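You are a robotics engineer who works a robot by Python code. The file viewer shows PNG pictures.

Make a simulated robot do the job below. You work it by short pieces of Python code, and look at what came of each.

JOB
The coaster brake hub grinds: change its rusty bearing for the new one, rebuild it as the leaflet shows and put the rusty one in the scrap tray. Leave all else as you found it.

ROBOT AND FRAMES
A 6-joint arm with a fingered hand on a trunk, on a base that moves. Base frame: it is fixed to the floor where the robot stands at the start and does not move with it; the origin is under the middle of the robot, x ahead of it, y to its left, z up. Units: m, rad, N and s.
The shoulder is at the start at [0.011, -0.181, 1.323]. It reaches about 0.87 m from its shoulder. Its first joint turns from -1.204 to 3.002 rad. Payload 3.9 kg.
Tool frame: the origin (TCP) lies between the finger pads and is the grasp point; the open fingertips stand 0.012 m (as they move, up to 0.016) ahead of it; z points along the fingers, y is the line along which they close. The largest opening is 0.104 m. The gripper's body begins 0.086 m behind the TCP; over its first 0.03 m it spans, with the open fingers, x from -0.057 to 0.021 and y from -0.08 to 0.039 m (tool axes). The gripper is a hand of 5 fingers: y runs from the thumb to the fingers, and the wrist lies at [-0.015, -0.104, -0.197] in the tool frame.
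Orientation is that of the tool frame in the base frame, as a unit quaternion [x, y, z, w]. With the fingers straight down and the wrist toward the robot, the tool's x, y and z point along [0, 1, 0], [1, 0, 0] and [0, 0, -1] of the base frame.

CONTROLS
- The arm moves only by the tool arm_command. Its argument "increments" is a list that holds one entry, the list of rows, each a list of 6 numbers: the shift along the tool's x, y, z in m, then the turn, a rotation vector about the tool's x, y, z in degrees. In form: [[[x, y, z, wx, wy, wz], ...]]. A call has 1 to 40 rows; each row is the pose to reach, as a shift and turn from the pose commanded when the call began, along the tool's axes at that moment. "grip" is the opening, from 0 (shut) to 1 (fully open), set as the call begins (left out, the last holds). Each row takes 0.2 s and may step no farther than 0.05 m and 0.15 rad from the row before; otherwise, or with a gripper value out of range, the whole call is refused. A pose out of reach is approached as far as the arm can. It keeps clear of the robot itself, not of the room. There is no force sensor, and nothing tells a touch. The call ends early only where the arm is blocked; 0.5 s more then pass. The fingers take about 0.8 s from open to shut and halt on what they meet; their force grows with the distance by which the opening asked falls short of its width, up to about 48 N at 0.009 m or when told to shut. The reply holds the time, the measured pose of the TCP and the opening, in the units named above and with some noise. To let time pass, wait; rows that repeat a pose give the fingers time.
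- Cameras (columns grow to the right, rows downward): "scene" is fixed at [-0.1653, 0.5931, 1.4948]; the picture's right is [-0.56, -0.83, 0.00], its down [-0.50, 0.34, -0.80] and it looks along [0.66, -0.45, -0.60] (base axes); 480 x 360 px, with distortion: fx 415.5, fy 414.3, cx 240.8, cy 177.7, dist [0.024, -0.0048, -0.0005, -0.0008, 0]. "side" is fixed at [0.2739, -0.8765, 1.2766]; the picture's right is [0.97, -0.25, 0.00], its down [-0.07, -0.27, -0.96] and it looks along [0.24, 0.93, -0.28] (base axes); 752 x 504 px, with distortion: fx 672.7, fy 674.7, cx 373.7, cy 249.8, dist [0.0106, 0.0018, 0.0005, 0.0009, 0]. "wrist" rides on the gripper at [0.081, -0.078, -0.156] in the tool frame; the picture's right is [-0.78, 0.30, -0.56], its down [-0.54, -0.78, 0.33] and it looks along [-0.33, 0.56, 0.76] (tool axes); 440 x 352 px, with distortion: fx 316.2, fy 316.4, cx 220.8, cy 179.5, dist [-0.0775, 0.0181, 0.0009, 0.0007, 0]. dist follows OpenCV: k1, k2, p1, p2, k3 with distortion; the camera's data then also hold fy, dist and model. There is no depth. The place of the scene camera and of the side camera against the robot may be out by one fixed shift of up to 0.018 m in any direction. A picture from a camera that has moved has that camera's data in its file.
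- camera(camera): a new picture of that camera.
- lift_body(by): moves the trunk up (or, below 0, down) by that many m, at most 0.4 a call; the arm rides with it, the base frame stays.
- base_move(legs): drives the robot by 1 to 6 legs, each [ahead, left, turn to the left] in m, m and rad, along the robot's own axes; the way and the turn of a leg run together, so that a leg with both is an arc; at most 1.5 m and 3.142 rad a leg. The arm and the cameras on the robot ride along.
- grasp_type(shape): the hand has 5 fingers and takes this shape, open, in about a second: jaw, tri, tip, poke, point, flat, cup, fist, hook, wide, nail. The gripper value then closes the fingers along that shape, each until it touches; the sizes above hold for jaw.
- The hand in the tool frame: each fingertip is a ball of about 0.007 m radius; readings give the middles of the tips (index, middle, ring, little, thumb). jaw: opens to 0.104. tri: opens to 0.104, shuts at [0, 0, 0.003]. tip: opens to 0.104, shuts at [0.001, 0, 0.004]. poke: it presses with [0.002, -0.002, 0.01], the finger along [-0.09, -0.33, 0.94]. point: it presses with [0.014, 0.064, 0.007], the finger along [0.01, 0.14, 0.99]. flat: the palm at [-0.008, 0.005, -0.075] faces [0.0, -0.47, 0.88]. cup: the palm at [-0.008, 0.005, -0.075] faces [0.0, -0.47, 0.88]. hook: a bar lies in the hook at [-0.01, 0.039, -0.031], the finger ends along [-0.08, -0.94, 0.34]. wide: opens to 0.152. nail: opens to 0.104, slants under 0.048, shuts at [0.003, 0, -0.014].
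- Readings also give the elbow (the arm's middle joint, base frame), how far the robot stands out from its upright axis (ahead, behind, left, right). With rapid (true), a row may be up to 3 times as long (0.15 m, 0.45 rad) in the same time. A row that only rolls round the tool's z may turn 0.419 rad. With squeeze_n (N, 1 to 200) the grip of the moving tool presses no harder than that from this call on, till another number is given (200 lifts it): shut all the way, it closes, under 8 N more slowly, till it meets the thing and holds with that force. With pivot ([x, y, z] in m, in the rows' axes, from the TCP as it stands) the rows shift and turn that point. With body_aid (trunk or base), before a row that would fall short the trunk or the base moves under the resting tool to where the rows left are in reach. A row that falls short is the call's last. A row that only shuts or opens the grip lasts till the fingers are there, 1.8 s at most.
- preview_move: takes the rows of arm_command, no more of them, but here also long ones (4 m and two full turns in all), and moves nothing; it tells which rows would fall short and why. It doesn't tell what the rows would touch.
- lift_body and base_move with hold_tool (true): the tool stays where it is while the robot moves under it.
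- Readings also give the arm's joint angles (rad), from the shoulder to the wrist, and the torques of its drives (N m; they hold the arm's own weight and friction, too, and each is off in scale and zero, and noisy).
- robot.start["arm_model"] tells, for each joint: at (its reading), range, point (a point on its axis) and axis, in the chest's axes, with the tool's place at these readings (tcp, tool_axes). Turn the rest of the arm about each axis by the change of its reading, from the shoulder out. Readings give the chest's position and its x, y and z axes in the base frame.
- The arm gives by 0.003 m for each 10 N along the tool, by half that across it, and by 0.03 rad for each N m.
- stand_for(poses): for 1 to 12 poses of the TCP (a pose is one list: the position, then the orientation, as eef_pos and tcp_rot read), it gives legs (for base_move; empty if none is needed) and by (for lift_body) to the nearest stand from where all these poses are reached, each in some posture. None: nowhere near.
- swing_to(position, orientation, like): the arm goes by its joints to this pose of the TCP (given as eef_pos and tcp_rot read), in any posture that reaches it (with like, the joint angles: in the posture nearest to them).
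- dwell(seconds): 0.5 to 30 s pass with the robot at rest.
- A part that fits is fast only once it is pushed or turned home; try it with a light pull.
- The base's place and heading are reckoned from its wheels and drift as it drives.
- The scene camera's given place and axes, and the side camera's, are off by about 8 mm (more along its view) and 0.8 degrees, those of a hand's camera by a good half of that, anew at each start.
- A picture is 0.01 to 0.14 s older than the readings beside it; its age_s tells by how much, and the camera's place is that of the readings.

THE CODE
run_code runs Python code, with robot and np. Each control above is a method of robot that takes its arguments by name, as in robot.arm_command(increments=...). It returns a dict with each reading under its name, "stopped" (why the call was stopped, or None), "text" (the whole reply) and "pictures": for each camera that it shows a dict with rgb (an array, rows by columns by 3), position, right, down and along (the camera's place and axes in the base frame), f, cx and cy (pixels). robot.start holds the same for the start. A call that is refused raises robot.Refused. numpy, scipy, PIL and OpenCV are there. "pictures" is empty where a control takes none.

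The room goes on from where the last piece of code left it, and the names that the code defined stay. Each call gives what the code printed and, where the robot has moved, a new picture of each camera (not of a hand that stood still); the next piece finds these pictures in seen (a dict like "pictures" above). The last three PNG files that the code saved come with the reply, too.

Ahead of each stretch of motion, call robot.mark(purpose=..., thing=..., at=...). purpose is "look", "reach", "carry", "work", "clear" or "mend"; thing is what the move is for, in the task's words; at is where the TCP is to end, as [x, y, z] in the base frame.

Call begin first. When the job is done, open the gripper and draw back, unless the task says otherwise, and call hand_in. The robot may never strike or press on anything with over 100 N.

Request:
begin()

```text
The code runs in /workdir/runs/start0.
time_s: 0.0
eef_pos: [0.5018, -0.5197, 1.0647]
tcp_rot: [0.708, 0.707, 0.001, 0.0]
gripper_width: 0.1035
shape: jaw
fingertips: [[0.0057, 0.0579, 0.0036], [-0.0105, 0.059, 0.0041], [-0.0281, 0.0581, 0.0007], [-0.043, 0.057, -0.0184], [0.0003, -0.0597, 0.0025]]
joint angles: [-0.66, 2.117, 0.0, 1.641, 1.85, -0.232, 0.272]
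joint torques: [14.73, 10.35, -0.15, -3.11, -0.6, 0.98, 0.02]
elbow: [0.1408, -0.4663, 1.4411]
trunk travel left (down, up): [-0.425, 0.032]
robot x, y, heading: [0.0074, 0.0011, 0.0]
stands out: [0.578, 0.284, 0.284, 0.583]
chest position: [-0.0278, -0.0058, 1.3222]
chest axes: [[1.0, 0.0, -0.0043], [0.0, 1.0, 0.0041], [0.0043, -0.0041, 1.0]]
at 0 s; pictures: scene, wrist, side
```

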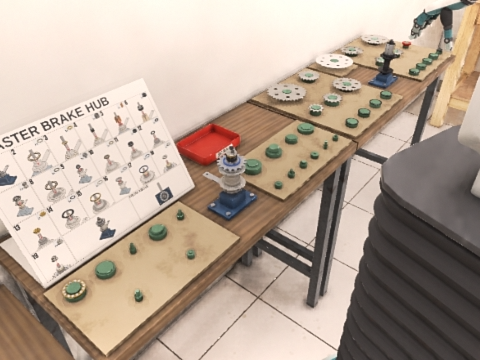

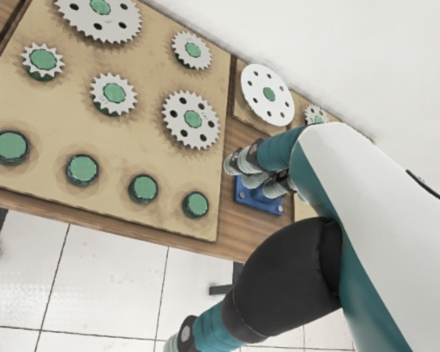

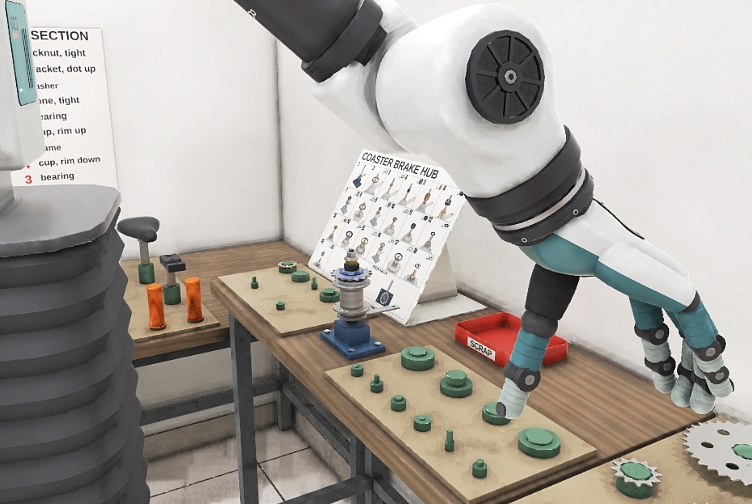

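```python
import numpy as np, cv2
from PIL import Image
print(robot.start.keys())
for k,v in robot.start.items():
    if k not in('pictures','text'): print(k, v)
P=robot.start['pictures']
for k,p in P.items():
    print(k,{a:(b if a!='rgb' else b.shape) for a,b in p.items()})
def crop(img,x0,y0,x1,y1,s,name):
    im=Image.fromarray(img[y0:y1,x0:x1]).resize((int((x1-x0)*s),int((y1-y0)*s)),Image.BICUBIC)
    im.save(name); return im
crop(P['scene']['rgb'],0,70,200,300,5,'a.png')
crop(P['side']['rgb'],290,140,480,370,5,'b.png')
crop(P['scene']['rgb'],160,100,370,240,5,'c.png')
```

```text
dict_keys(['stopped', 'text', 'time_s', 'eef_pos', 'tcp_rot', 'gripper_width', 'shape', 'fingertips', 'joint angles', 'joint torques', 'elbow', 'trunk travel left (down, up)', 'robot x, y, heading', 'stands out', 'chest position', 'chest axes', 'pictures', 'arm_model'])
stopped None
time_s 0.0
eef_pos [0.5018, -0.5197, 1.0647]
tcp_rot [0.708, 0.707, 0.001, 0.0]
gripper_width 0.1035
shape jaw
fingertips [[0.0057, 0.0579, 0.0036], [-0.0105, 0.059, 0.0041], [-0.0281, 0.0581, 0.0007], [-0.043, 0.057, -0.0184], [0.0003, -0.0597, 0.0025]]
joint angles [-0.66, 2.117, 0.0, 1.641, 1.85, -0.232, 0.272]
joint torques [14.73, 10.35, -0.15, -3.11, -0.6, 0.98, 0.02]
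elbow [0.1408, -0.4663, 1.4411]
trunk travel left (down, up) [-0.425, 0.032]
robot x, y, heading [0.0074, 0.0011, 0.0]
stands out [0.578, 0.284, 0.284, 0.583]
chest position [-0.0278, -0.0058, 1.3222]
chest axes [[1.0, 0.0, -0.0043], [0.0, 1.0, 0.0041], [0.0043, -0.0041, 1.0]]
arm_model {'at': [-0.66061, 2.11691, 0.0, 1.64148, 1.8497, -0.23161, 0.27297], 'range': [[-1.15192, 2.96706], [-0.40143, 2.56563], [0.0, 0.0], [0.03491, 2.51327], [-2.86234, 2.86234], [-2.00713, 2.00713], [-3.00197, 3.00197]], 'point': [[0.039, -0.1062, 0.0015], [0.039, -0.1759, 0.0018], [0.0706, -0.2606, 0.0429], [0.1679, -0.4582, 0.1205], [0.2533, -0.478, 0.0694], [0.4244, -0.5255, -0.0522], [0.4577, -0.5258, -0.0959]], 'axis': [[0.0, -1.0, 0.0041], [-0.7901, 0.0025, 0.6129], [0.0, 0.0, 0.0], [0.5238, 0.5221, 0.6731], [0.7657, 0.0576, -0.6406], [0.2146, -0.9618, 0.17], [0.6061, -0.0053, -0.7954]], 'slides': [False, False, False, False, False, False, False], 'tcp': [0.5299, -0.5119, -0.2489], 'tool_axes': [[-0.0003, 1.0, -0.0069], [1.0, 0.0003, 0.0053], [0.0053, -0.0069, -1.0]]}
scene {'position': array([-0.1653,  0.5931,  1.4948]), 'right': array([-0.5586, -0.8294,  0.    ]), 'down': array([-0.4982,  0.3355, -0.7995]), 'along': array([ 0.6632, -0.4466, -0.6006]), 'f': 415.5, 'cx': 240.8, 'cy': 177.7, 'fy': 414.3, 'dist': array([ 0.024 , -0.0048, -0.0005, -0.0008,  0.    ]), 'model': 'radial', 'age_s': 0.042, 'rgb': (360, 480, 3)}
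wrist {'position': array([ 0.4237, -0.4399,  1.2213]), 'right': array([ 0.2964, -0.7763,  0.5563]), 'down': array([-0.7771, -0.5346, -0.3323]), 'along': array([ 0.5553, -0.3338, -0.7617]), 'f': 316.2, 'cx': 220.8, 'cy': 179.5, 'fy': 316.4, 'dist': array([-0.0775,  0.0181,  0.0009,  0.0007,  0.    ]), 'model': 'radial', 'age_s': 0.029, 'rgb': (352, 440, 3)}
side {'position': array([ 0.2739, -0.8765,  1.2766]), 'right': array([ 0.9686, -0.2485,  0.    ]), 'down': array([-0.0693, -0.2701, -0.9603]), 'along': array([ 0.2387,  0.9302, -0.2789]), 'f': 672.7, 'cx': 373.7, 'cy': 249.8, 'fy': 674.7, 'dist': array([0.0106, 0.0018, 0.0005, 0.0009, 0.    ]), 'model': 'radial', 'age_s': 0.021, 'rgb': (504, 752, 3)}
at 0 s; pictures: a.png, b.png, c.png
```

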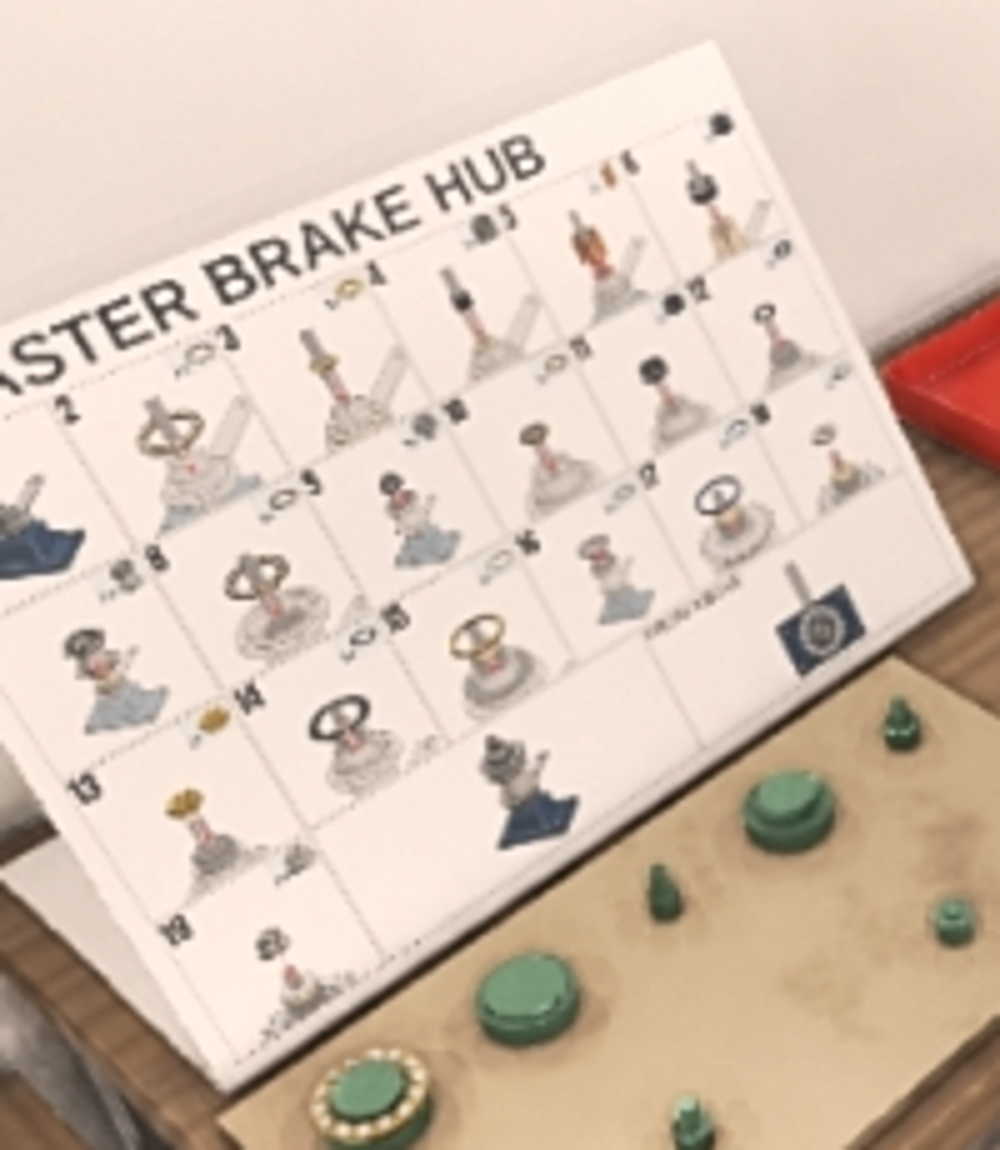

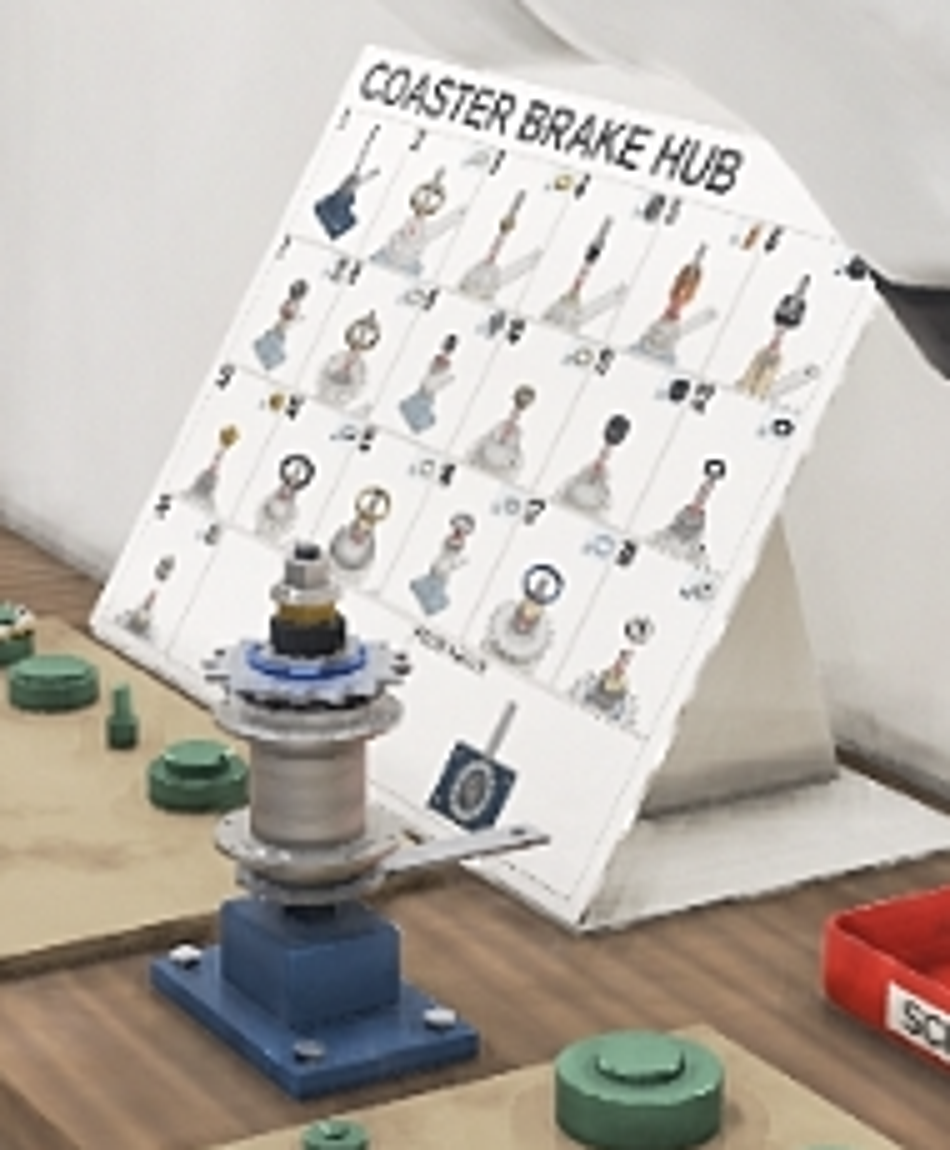

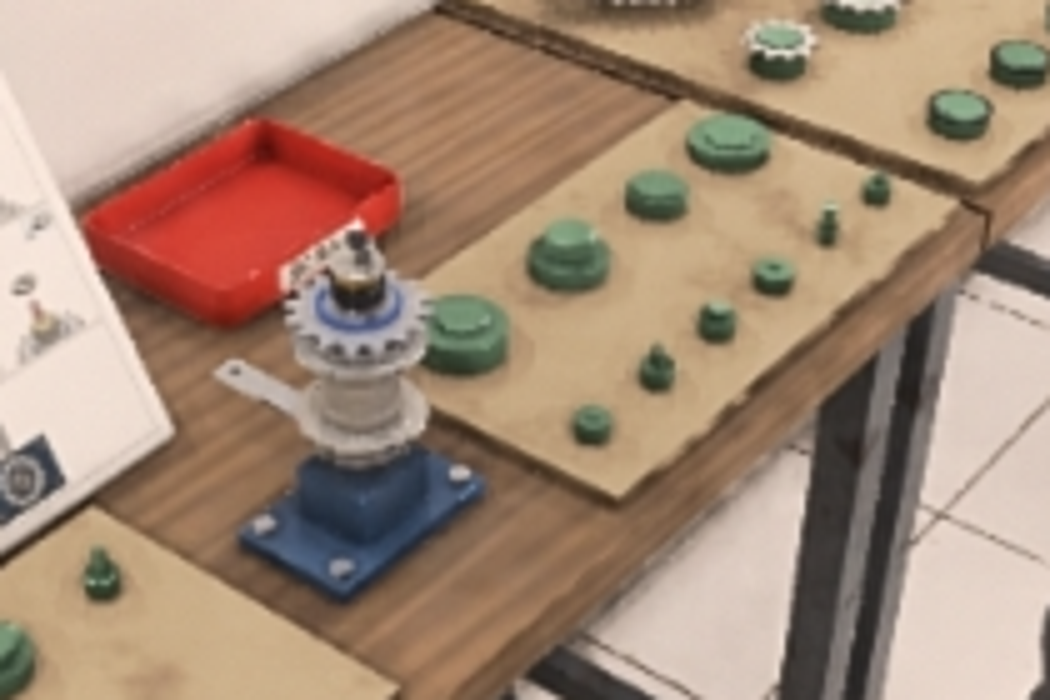

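```python
import time
def avg(cam,n=12):
    ims=[]
    for i in range(n):
        r=robot.camera(camera=cam)
        p=r['pictures'][cam]
        ims.append(p['rgb'].astype(np.float32))
    p=dict(p); p['rgb']=np.clip(np.mean(ims,0)+.5,0,255).astype(np.uint8); p['f32']=np.mean(ims,0); p['ims']=ims
    return p,r
t=time.time()
S,r=avg('scene',16); D,r=avg('side',16)
print(time.time()-t, r['time_s'], r.keys())
print(np.std(S['ims'],0).mean(), np.std(D['ims'],0).mean())
def crop(img,x0,y0,x1,y1,s,name=None,m=Image.LANCZOS):
    im=Image.fromarray(img[y0:y1,x0:x1]).resize((int((x1-x0)*s),int((y1-y0)*s)),m)
    if name: im.save(name)
    return im
crop(S['rgb'],0,70,200,300,6,'a.png')
crop(D['rgb'],300,140,480,370,6,'b.png')
crop(D['rgb'],0,0,752,504,2,'c.png')
```

```text
Traceback (most recent call last):
  File "code2", line 13, in <module>
    print(time.time()-t, r['time_s'], r.keys())
                         ~^^^^^^^^^^
KeyError: 'time_s'
at 0 s; pictures: none, as the robot has not moved
```

```python
print(r.keys(), r['text'])
print(np.std(S['ims'],0).mean(), np.std(D['ims'],0).mean())
def crop(img,x0,y0,x1,y1,s,name=None,m=Image.LANCZOS):
    im=Image.fromarray(img[y0:y1,x0:x1]).resize((int((x1-x0)*s),int((y1-y0)*s)),m)
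    if name: im.save(name)
    return im
crop(S['rgb'],0,70,200,300,6,'a.png')
crop(D['rgb'],300,140,480,370,6,'b.png')
crop(D['rgb'],0,0,752,504,2,'c.png')
```

```text
dict_keys(['stopped', 'text', 'taken', 'pictures']) taken
0.72357684 0.7386214
at 0 s; pictures: a.png, b.png, c.png
```

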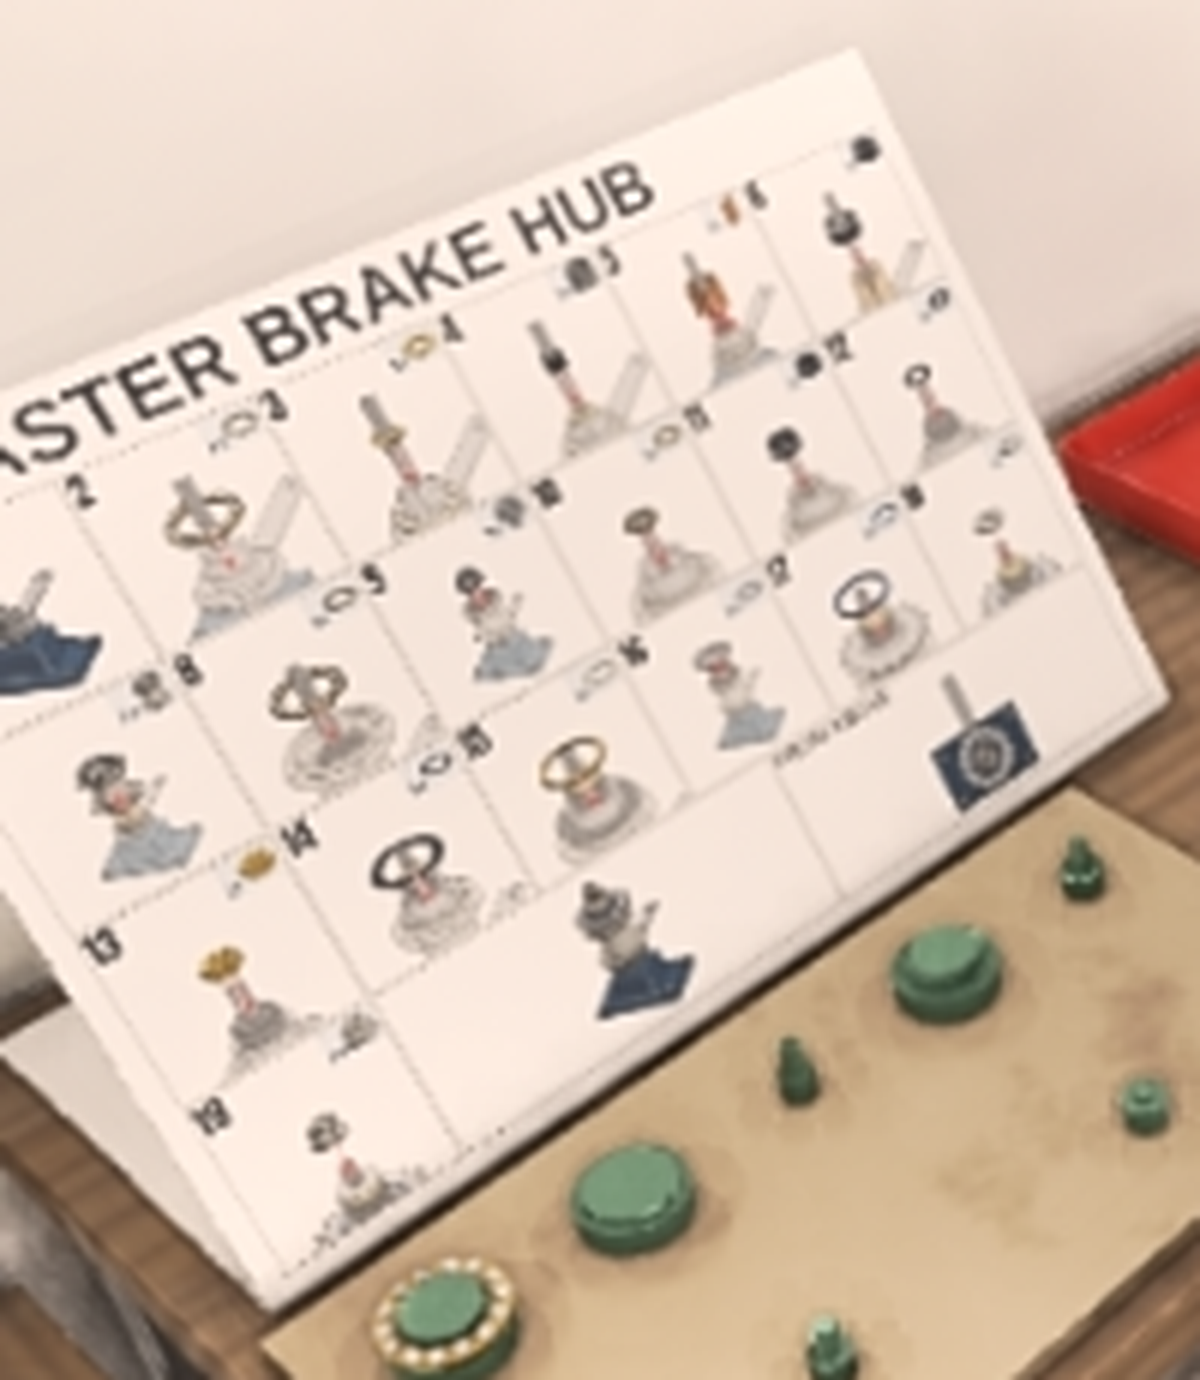

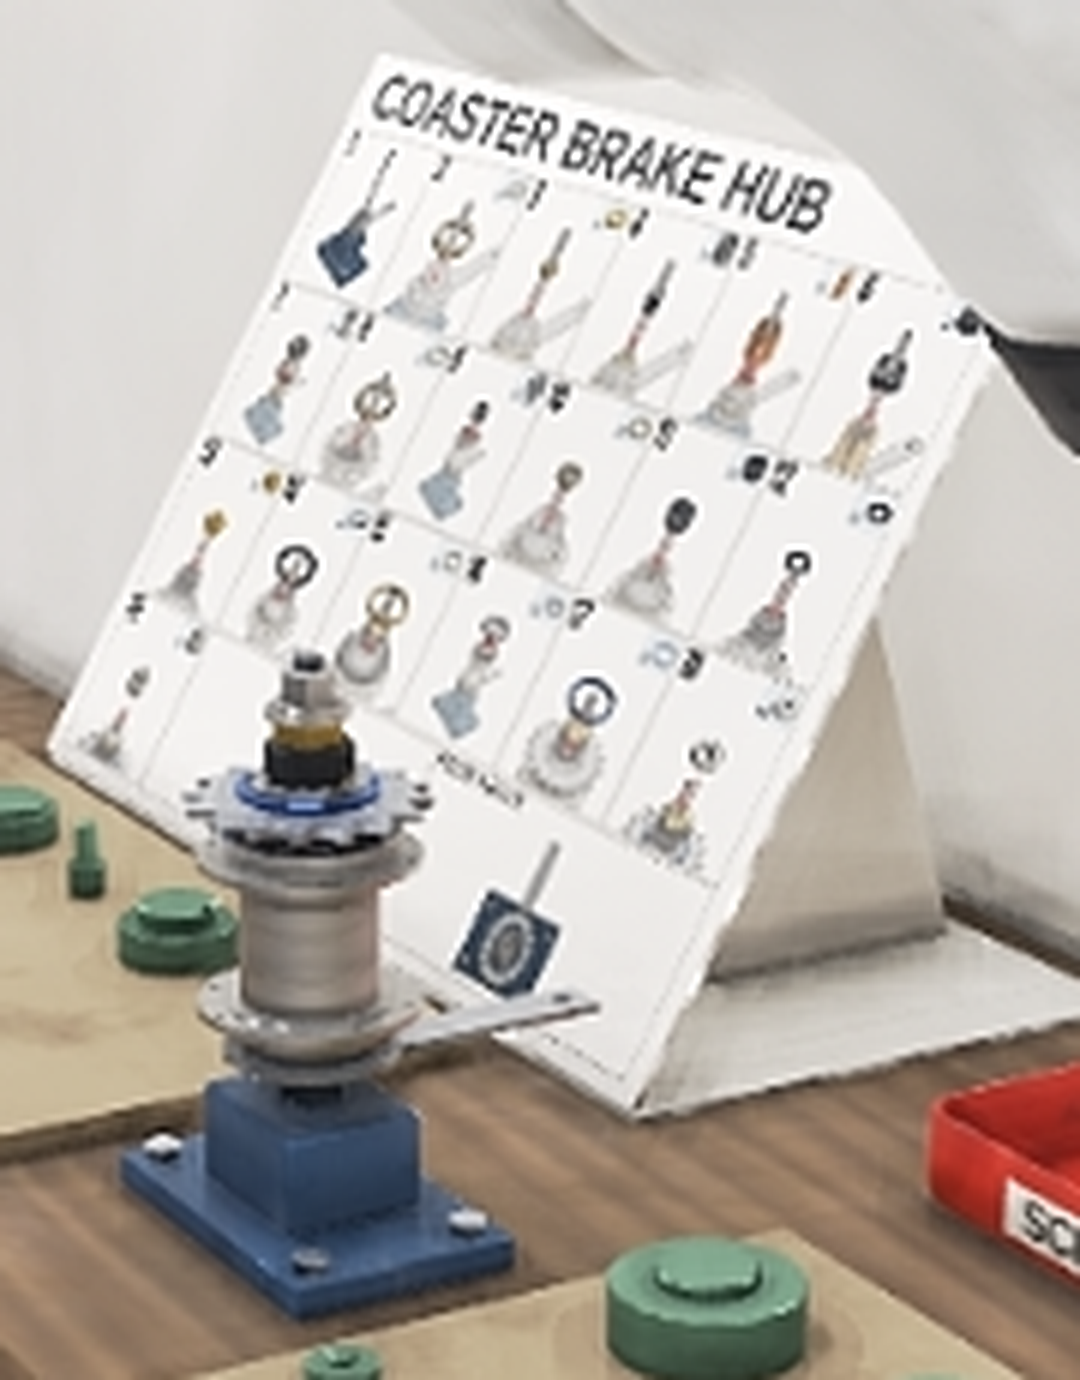

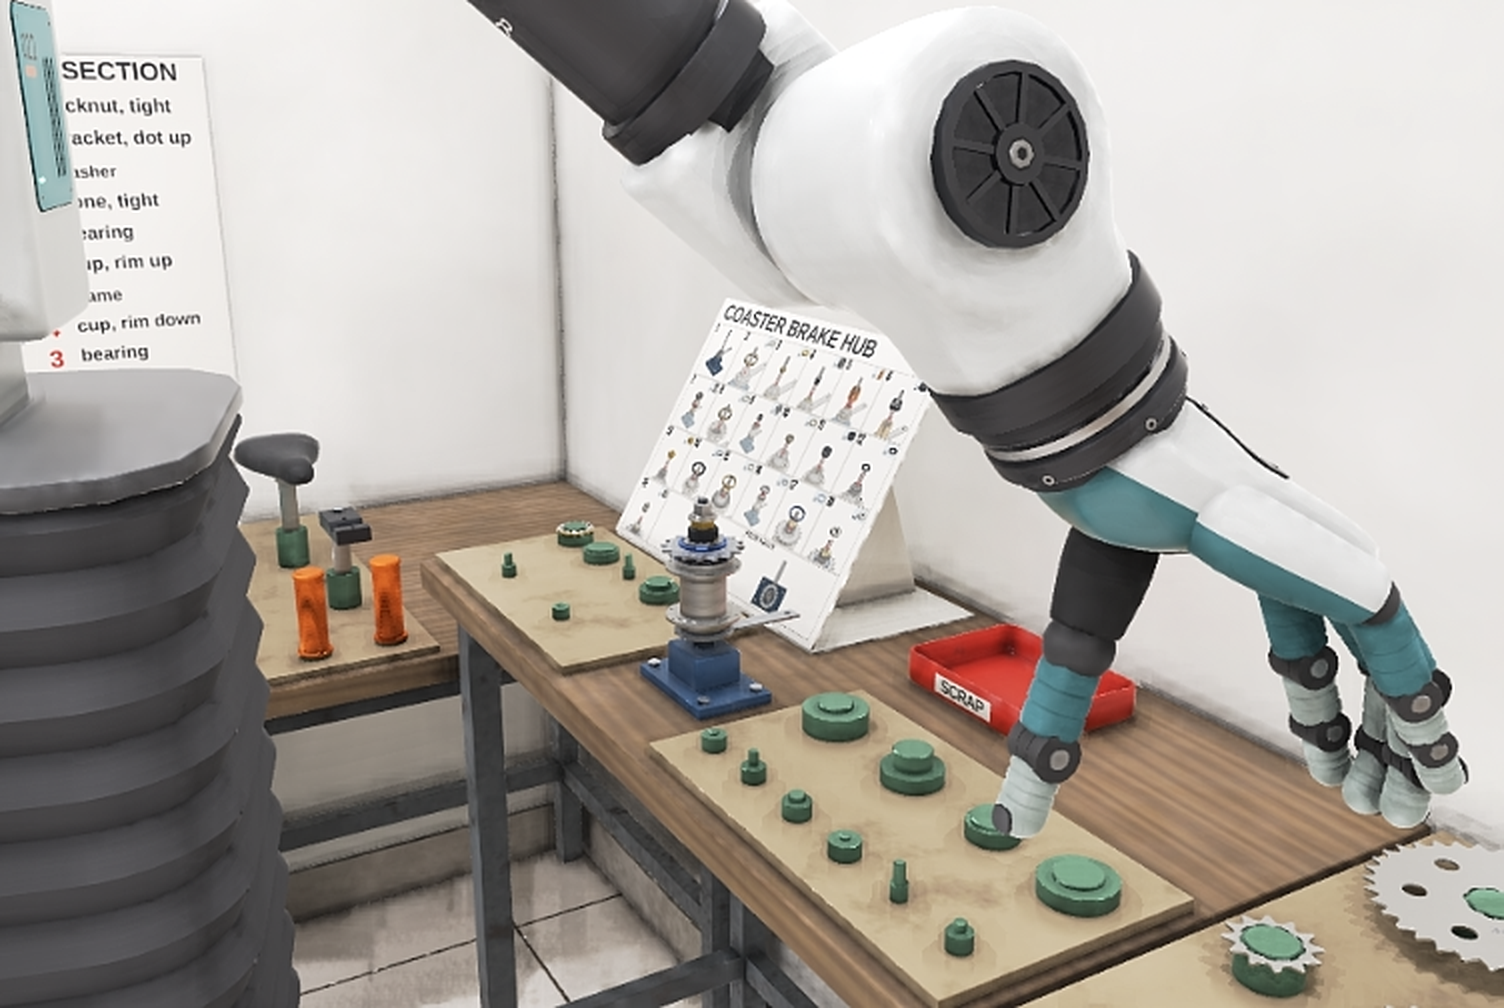

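```python
from scipy.spatial.transform import Rotation as Rot
np.set_printoptions(precision=4,suppress=True,linewidth=160)
def Kd(p): return np.array([[p['f'],0,p['cx']],[0,p['fy'],p['cy']],[0,0,1.]]), np.array(p['dist'],float)
def Rc(p):
    R=np.array([p['right'],p['down'],p['along']],float); U,_,V=np.linalg.svd(R); return U@V
def ray(p,uv):
    K,d=Kd(p); x=cv2.undistortPoints(np.array(uv,float).reshape(-1,1,2),K,d).reshape(2)
    v=Rc(p).T@np.array([x[0],x[1],1.]); return np.array(p['position'],float), v/np.linalg.norm(v)
def proj(p,X):
    K,d=Kd(p); X=np.array(X,float).reshape(-1,3); Xc=(X-p['position'])@Rc(p).T
    uv,_=cv2.projectPoints(Xc,np.zeros(3),np.zeros(3),K,d); return uv.reshape(-1,2)
def tri(obs):
    A=np.zeros((3,3)); b=np.zeros(3)
    for p,uv in obs:
        o,v=ray(p,uv); M=np.eye(3)-np.outer(v,v); A+=M; b+=M@o
    X=np.linalg.solve(A,b)
    return X,[np.round(proj(p,X)[0]-uv,1) for p,uv in obs]
def onz(p,uv,z):
    o,v=ray(p,uv); return o+v*(z-o[2])/v[2]
pts={'axle top':((231.3,147.3),(351.5,250)),
'newbrg':((74,287),(287.5,264.5)),
'L1':((105,267.5),(300.5,274)),
'L2':((132,244),(314,277.5)),
'L3':((157.5,229),(329.5,291)),
'Ls1':((138,292),(254,277.5)),
'Ls2':((190.5,251.5),(280.5,303)),
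'R1':((252.5,163),(418,352)),
'R2':((274,146.5),(456,375)),
'R4':((305.5,126),(539,437)),
'r1':((278,183),(357,366)),
'r2':((291.3,169.5),(376.5,376)),
'r3':((303,161.5),(398.5,397)),
'r4':((314.5,153.5),(422.5,418)),
'r5':((325.5,141.5),(449.5,431)),
'r6':((335,135.5),(480,462)),
'boltA':((228,213.5),(327,331)),
'boltB':((252,194.5),(351.5,350)),
'matRcorner':((283.5,199),(325,371.5)),
}
for k,(a,b) in pts.items(): print(k,*tri([(S,a),(D,b)]))
crop(S['rgb'],40,190,250,360,6,'a.png')
crop(D['rgb'],200,240,400,370,7,'b.png')
crop(D['rgb'],320,300,600,504,5,'c.png')
```

```text
axle top [0.5074 0.1623 0.9736] [array([1.4, 3. ]), array([ 2.8, -3.7])]
newbrg [0.449  0.5698 0.8273] [array([1.5, 2.5]), array([ 1.8, -1.9])]
L1 [0.4676 0.5026 0.8241] [array([1.2, 2. ]), array([ 1.5, -1.6])]
L2 [0.4862 0.434  0.8371] [array([1.2, 2.1]), array([ 1.7, -1.9])]
L3 [0.5058 0.3663 0.8294] [array([1.1, 2. ]), array([ 1.8, -2. ])]
Ls1 [0.3654 0.4721 0.8333] [array([1. , 1.5]), array([ 1.3, -1.1])]
Ls2 [0.4056 0.3352 0.8251] [array([1.5, 2.3]), array([ 2.3, -2.2])]
R1 [0.5869 0.0428 0.8364] [array([1.5, 2.7]), array([ 3.5, -4.2])]
R2 [ 0.6138 -0.0523  0.8409] [array([1.5, 2.9]), array([ 4.1, -5.2])]
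R4 [ 0.6612 -0.215   0.8321] [array([1.7, 3.2]), array([ 5.6, -7.2])]
r1 [0.4864 0.0324 0.8282] [array([1.6, 2.4]), array([ 3.5, -3.6])]
r2 [ 0.5024 -0.025   0.8383] [array([1.7, 2.6]), array([ 3.9, -4.2])]
r3 [ 0.519  -0.0814  0.8326] [array([1.7, 2.6]), array([ 4.3, -4.7])]
r4 [ 0.5346 -0.138   0.83  ] [array([1.6, 2.4]), array([ 4.4, -4.8])]
r5 [ 0.5506 -0.1939  0.842 ] [array([1.6, 2.6]), array([ 4.9, -5.5])]
r6 [ 0.5675 -0.2508  0.8338] [array([1.8, 2.8]), array([ 5.7, -6.6])]
boltA [0.4702 0.1982 0.8178] [array([1.4, 2.2]), array([ 2.6, -2.7])]
boltB [0.4947 0.1095 0.8192] [array([1.5, 2.4]), array([ 3.1, -3.3])]
matRcorner [0.4399 0.0504 0.8154] [array([1.6, 2.2]), array([ 3.3, -3.1])]
at 0 s; pictures: a.png, b.png, c.png
```

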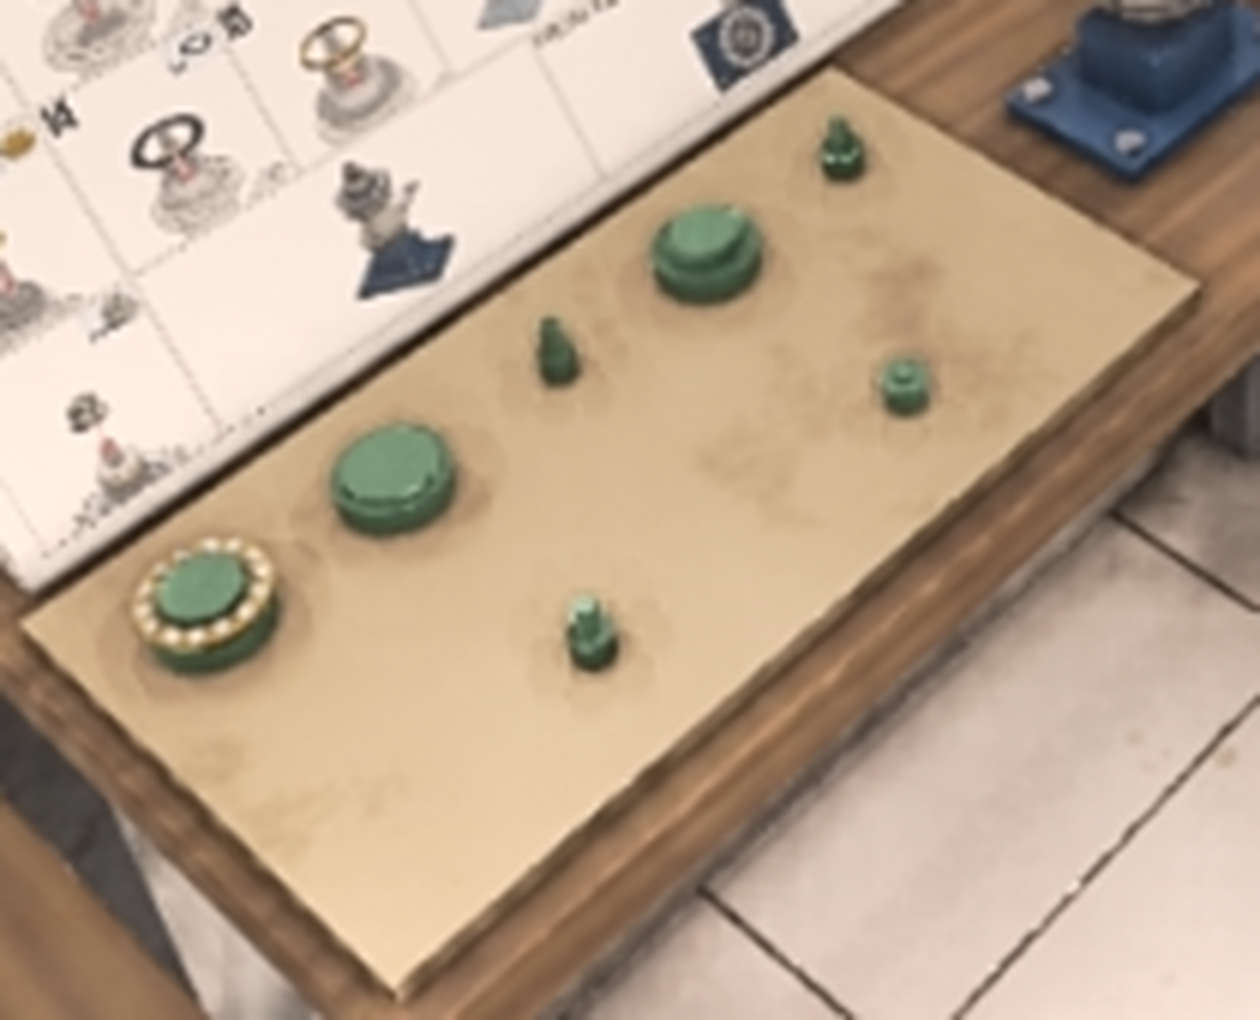

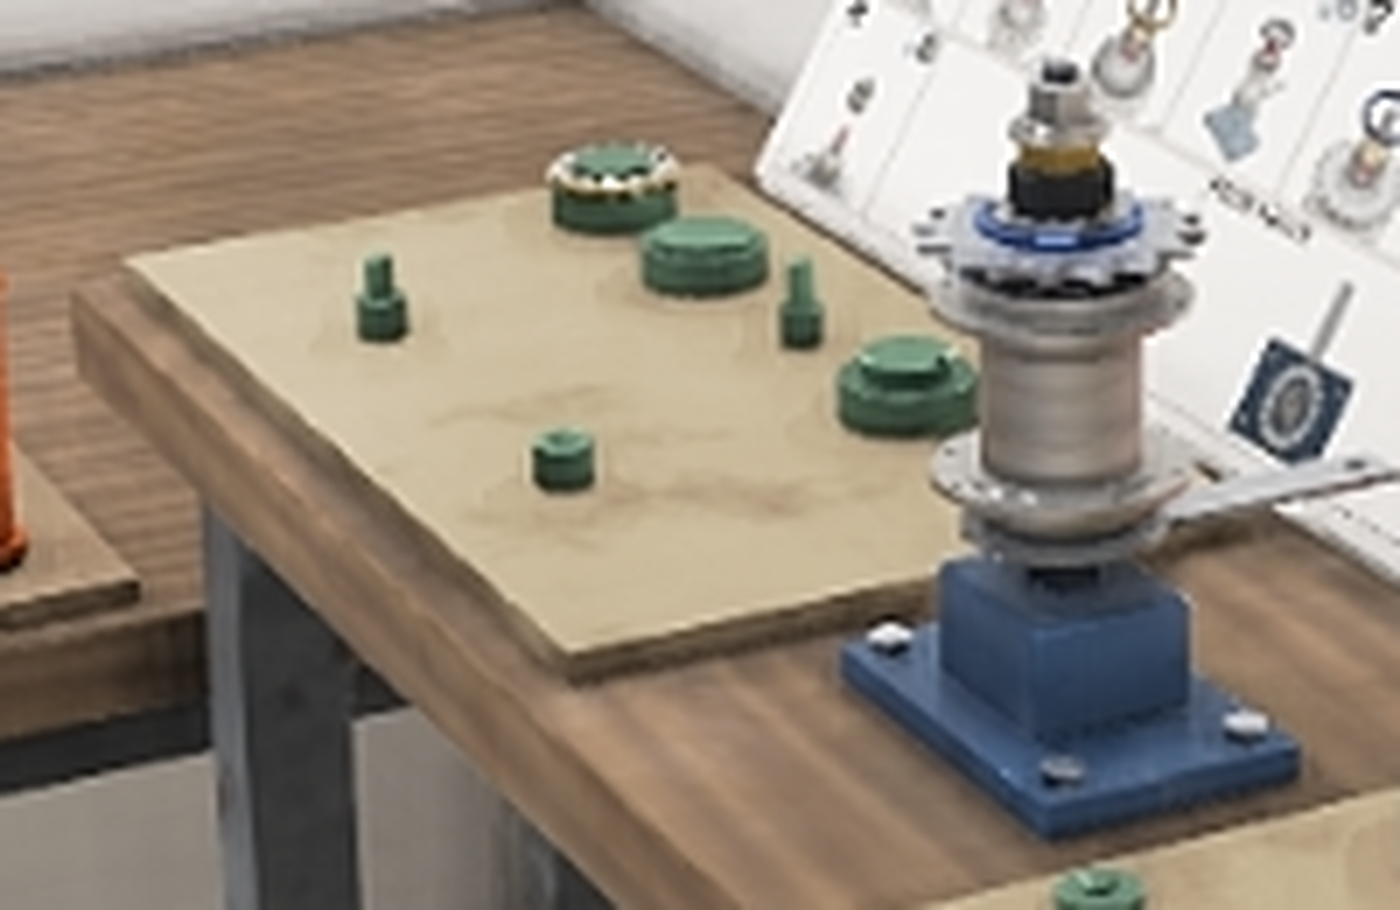

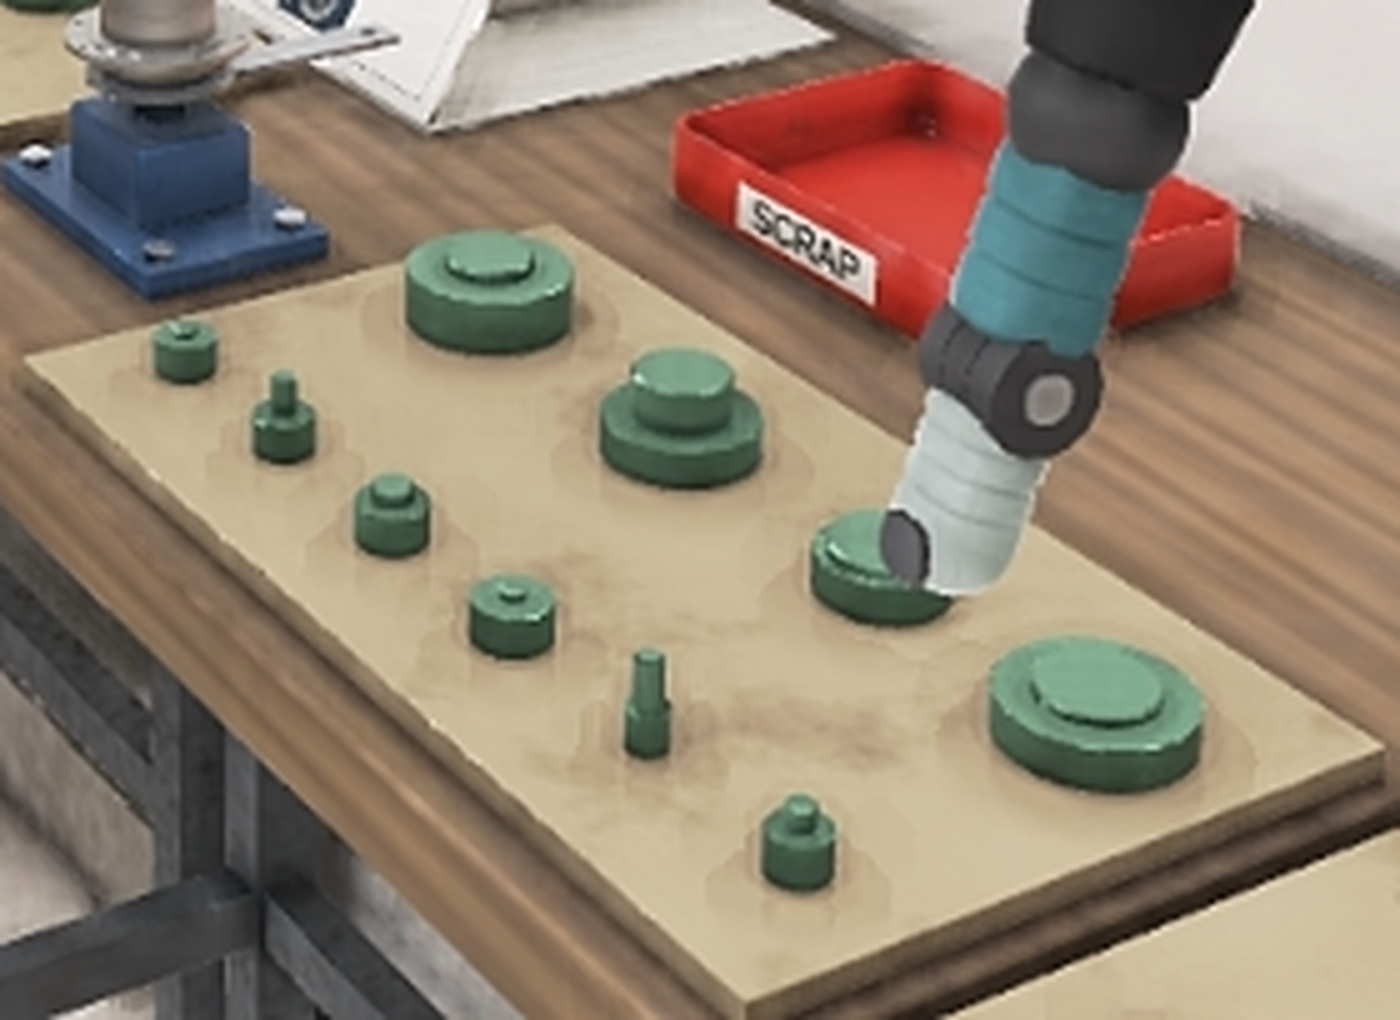

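```python
from scipy.optimize import least_squares
AM=robot.start['arm_model']
q_at=np.array(AM['at']); JP=np.array(AM['point']); JA=np.array(AM['axis']); JR=np.array(AM['range'])
T0p=np.array(AM['tcp']); T0R=np.array(AM['tool_axes']).T
def fk_chest(q,full=False):
    R=np.eye(3); t=np.zeros(3); ps=[]
    for i in range(7):
        ps.append(R@JP[i]+t)
        if i==2: continue
        a=JA[i]/np.linalg.norm(JA[i]); Ri=Rot.from_rotvec(a*(q[i]-q_at[i])).as_matrix()
        t=t+R@(JP[i]-Ri@JP[i]); R=R@Ri
    if full: return R@T0p+t,R@T0R,np.array(ps)
    return R@T0p+t,R@T0R
def Rdown(yaw):  # yaw deg: heading of tool y (thumb->fingers) from base x
    return Rot.from_euler('z',yaw,degrees=True).as_matrix()@np.array([[0,1,0],[1,0,0],[0,0,-1.]]).T
idx=[0,1,3,4,5,6]
def ik(p,R,cp,cR,q0):
    pl=cR.T@(p-cp); Rl=cR.T@R
    def f(x):
        q=np.zeros(7); q[idx]=x; a,b=fk_chest(q)
        return np.r_[a-pl,0.3*Rot.from_matrix(b@Rl.T).as_rotvec()]
    x0=np.clip(np.array(q0)[idx],JR[idx,0]+1e-3,JR[idx,1]-1e-3)
    s=least_squares(f,x0,bounds=(JR[idx,0],JR[idx,1]),max_nfev=60)
    q=np.zeros(7); q[idx]=s.x
    return q,np.linalg.norm(s.fun)
cp0=np.array(robot.start['chest position']); cR0=np.array(robot.start['chest axes']).T
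a,b=fk_chest(robot.start['joint angles']); print(cp0+cR0@a, cR0@b)
hub=np.array([0.507,0.162,0.965])
q=q_at.copy()
for yaw in range(-60,181,20):
    q1,e=ik(hub,Rdown(yaw),cp0,cR0,q_at)
    print(yaw,q1,round(e,4))
def pose7(p,R): return [float(x) for x in p]+[float(x) for x in Rot.from_matrix(R).as_quat()]
poses=[pose7(hub,Rdown(0)),pose7(hub,Rdown(120)),pose7([0.449,0.57,0.825],Rdown(60)),pose7([0.661,-0.215,0.83],Rdown(20)),pose7([0.5675,-0.25,0.83],Rdown(20)),pose7(hub+[0,0,0.12],Rdown(40))]
print(robot.stand_for(poses=poses))
```

```text
[ 0.5012 -0.5169  1.0693] [[-0.0006  1.      0.0015]
 [ 1.      0.0005 -0.0036]
 [-0.0036  0.0015 -1.    ]]
-60 [-0.7145  2.5656  0.      2.4213  0.4348 -0.4975  3.002 ] 0.4039
-40 [-0.7853  2.5656  0.      2.4402  0.0664 -0.6653  3.002 ] 0.3745
-20 [-0.8784  2.5656  0.      2.4145 -0.2489 -0.7779  3.002 ] 0.3478
0 [-0.9231  2.5656  0.      2.3435 -0.5098 -0.7655  3.002 ] 0.329
20 [-0.8645  2.5656  0.      2.3336  1.9514  0.6821  0.184 ] 0.3747
40 [-0.8603  2.5656  0.      2.2644  1.617   0.6244  0.2543] 0.3544
60 [-0.8626  2.5656  0.      2.2257  1.355   0.6156  0.2393] 0.3399
80 [-0.8688  2.5656  0.      2.2023  1.1406  0.6223  0.1668] 0.3332
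100 [-0.874   2.5656  0.      2.1859  0.9438  0.626   0.069 ] 0.3348
120 [-0.8762  2.5656  0.      2.1749  0.7526  0.6192 -0.0449] 0.3441
140 [-0.875   2.5656  0.      2.1694  0.5618  0.5963 -0.1738] 0.3594
160 [-0.8715  2.5656  0.      2.1689  0.3676  0.5524 -0.3179] 0.3782
180 [-0.8687  2.5656  0.      2.1706  0.1692  0.4852 -0.4785] 0.3979
{'stopped': None, 'text': 'legs: None\nby: None', 'legs': None, 'by': None, 'pictures': {}}
at 0 s; pictures: scene, wrist, side
```

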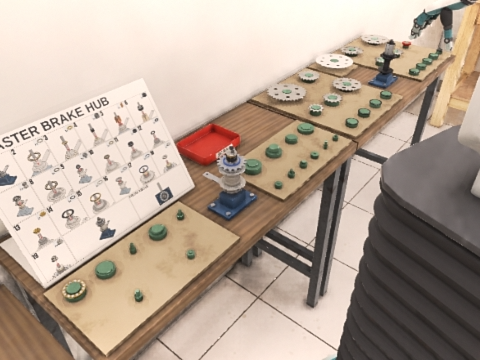

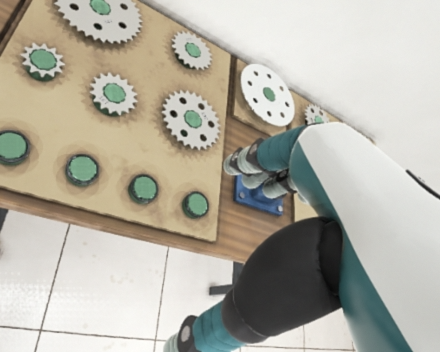

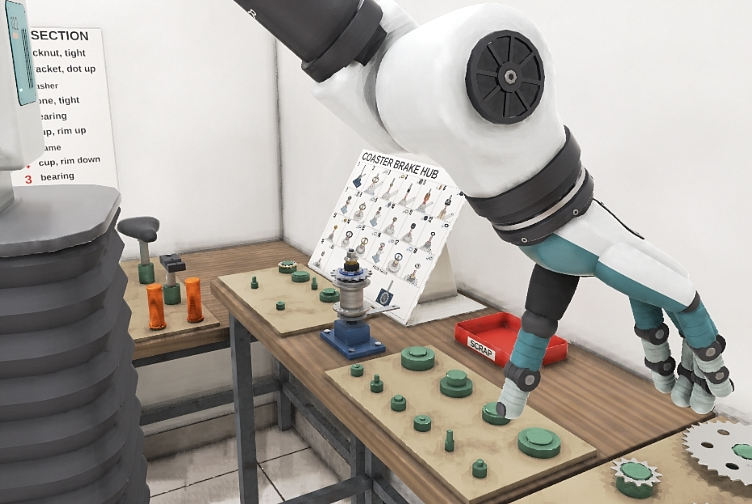

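```python
rng=np.random.default_rng(0)
def ik_all(p,R,cp,cR,n=25):
    sols=[]
    for i in range(n):
        q0=rng.uniform(JR[:,0],JR[:,1]+1e-9)
        q,e=ik(p,R,cp,cR,q0)
        if e<1e-4 and not any(np.abs(q-s).max()<0.02 for s in sols): sols.append(q)
    return sols
t=time.time()
for yaw in range(-60,181,30):
    ss=ik_all(hub,Rdown(yaw),cp0,cR0)
    print(yaw)
    for s in sorted(ss,key=lambda s:s[0]): print('   ',s.round(2),'elbow',(cp0+cR0@fk_chest(s,True)[2][3]).round(2))
print(time.time()-t)
for nm,ps in {'hub':[pose7(hub,Rdown(0)),pose7(hub,Rdown(60)),pose7(hub,Rdown(120))],'new':[pose7([0.449,0.57,0.825],Rdown(60))],'R':[pose7([0.661,-0.215,0.83],Rdown(20))]}.items():
    print(nm,robot.stand_for(poses=ps)['text'])
```

```text
-60
-30
0
30
60
90
    [ 0.74 -0.37  0.    0.93 -2.78  1.55  1.82] elbow [ 0.24 -0.06  1.12]
120
150
180
8.238223314285278
hub legs: [[0.0, 0.15, 0.0], [0.0, 0.0, 0.524]]
by: 0.0
new legs: [[0.0, 0.075, 0.0], [0.0, 0.0, 1.047]]
by: -0.2
R legs: [[0.075, 0.0, 0.0]]
by: -0.1
at 0 s; pictures: scene, wrist, side
```

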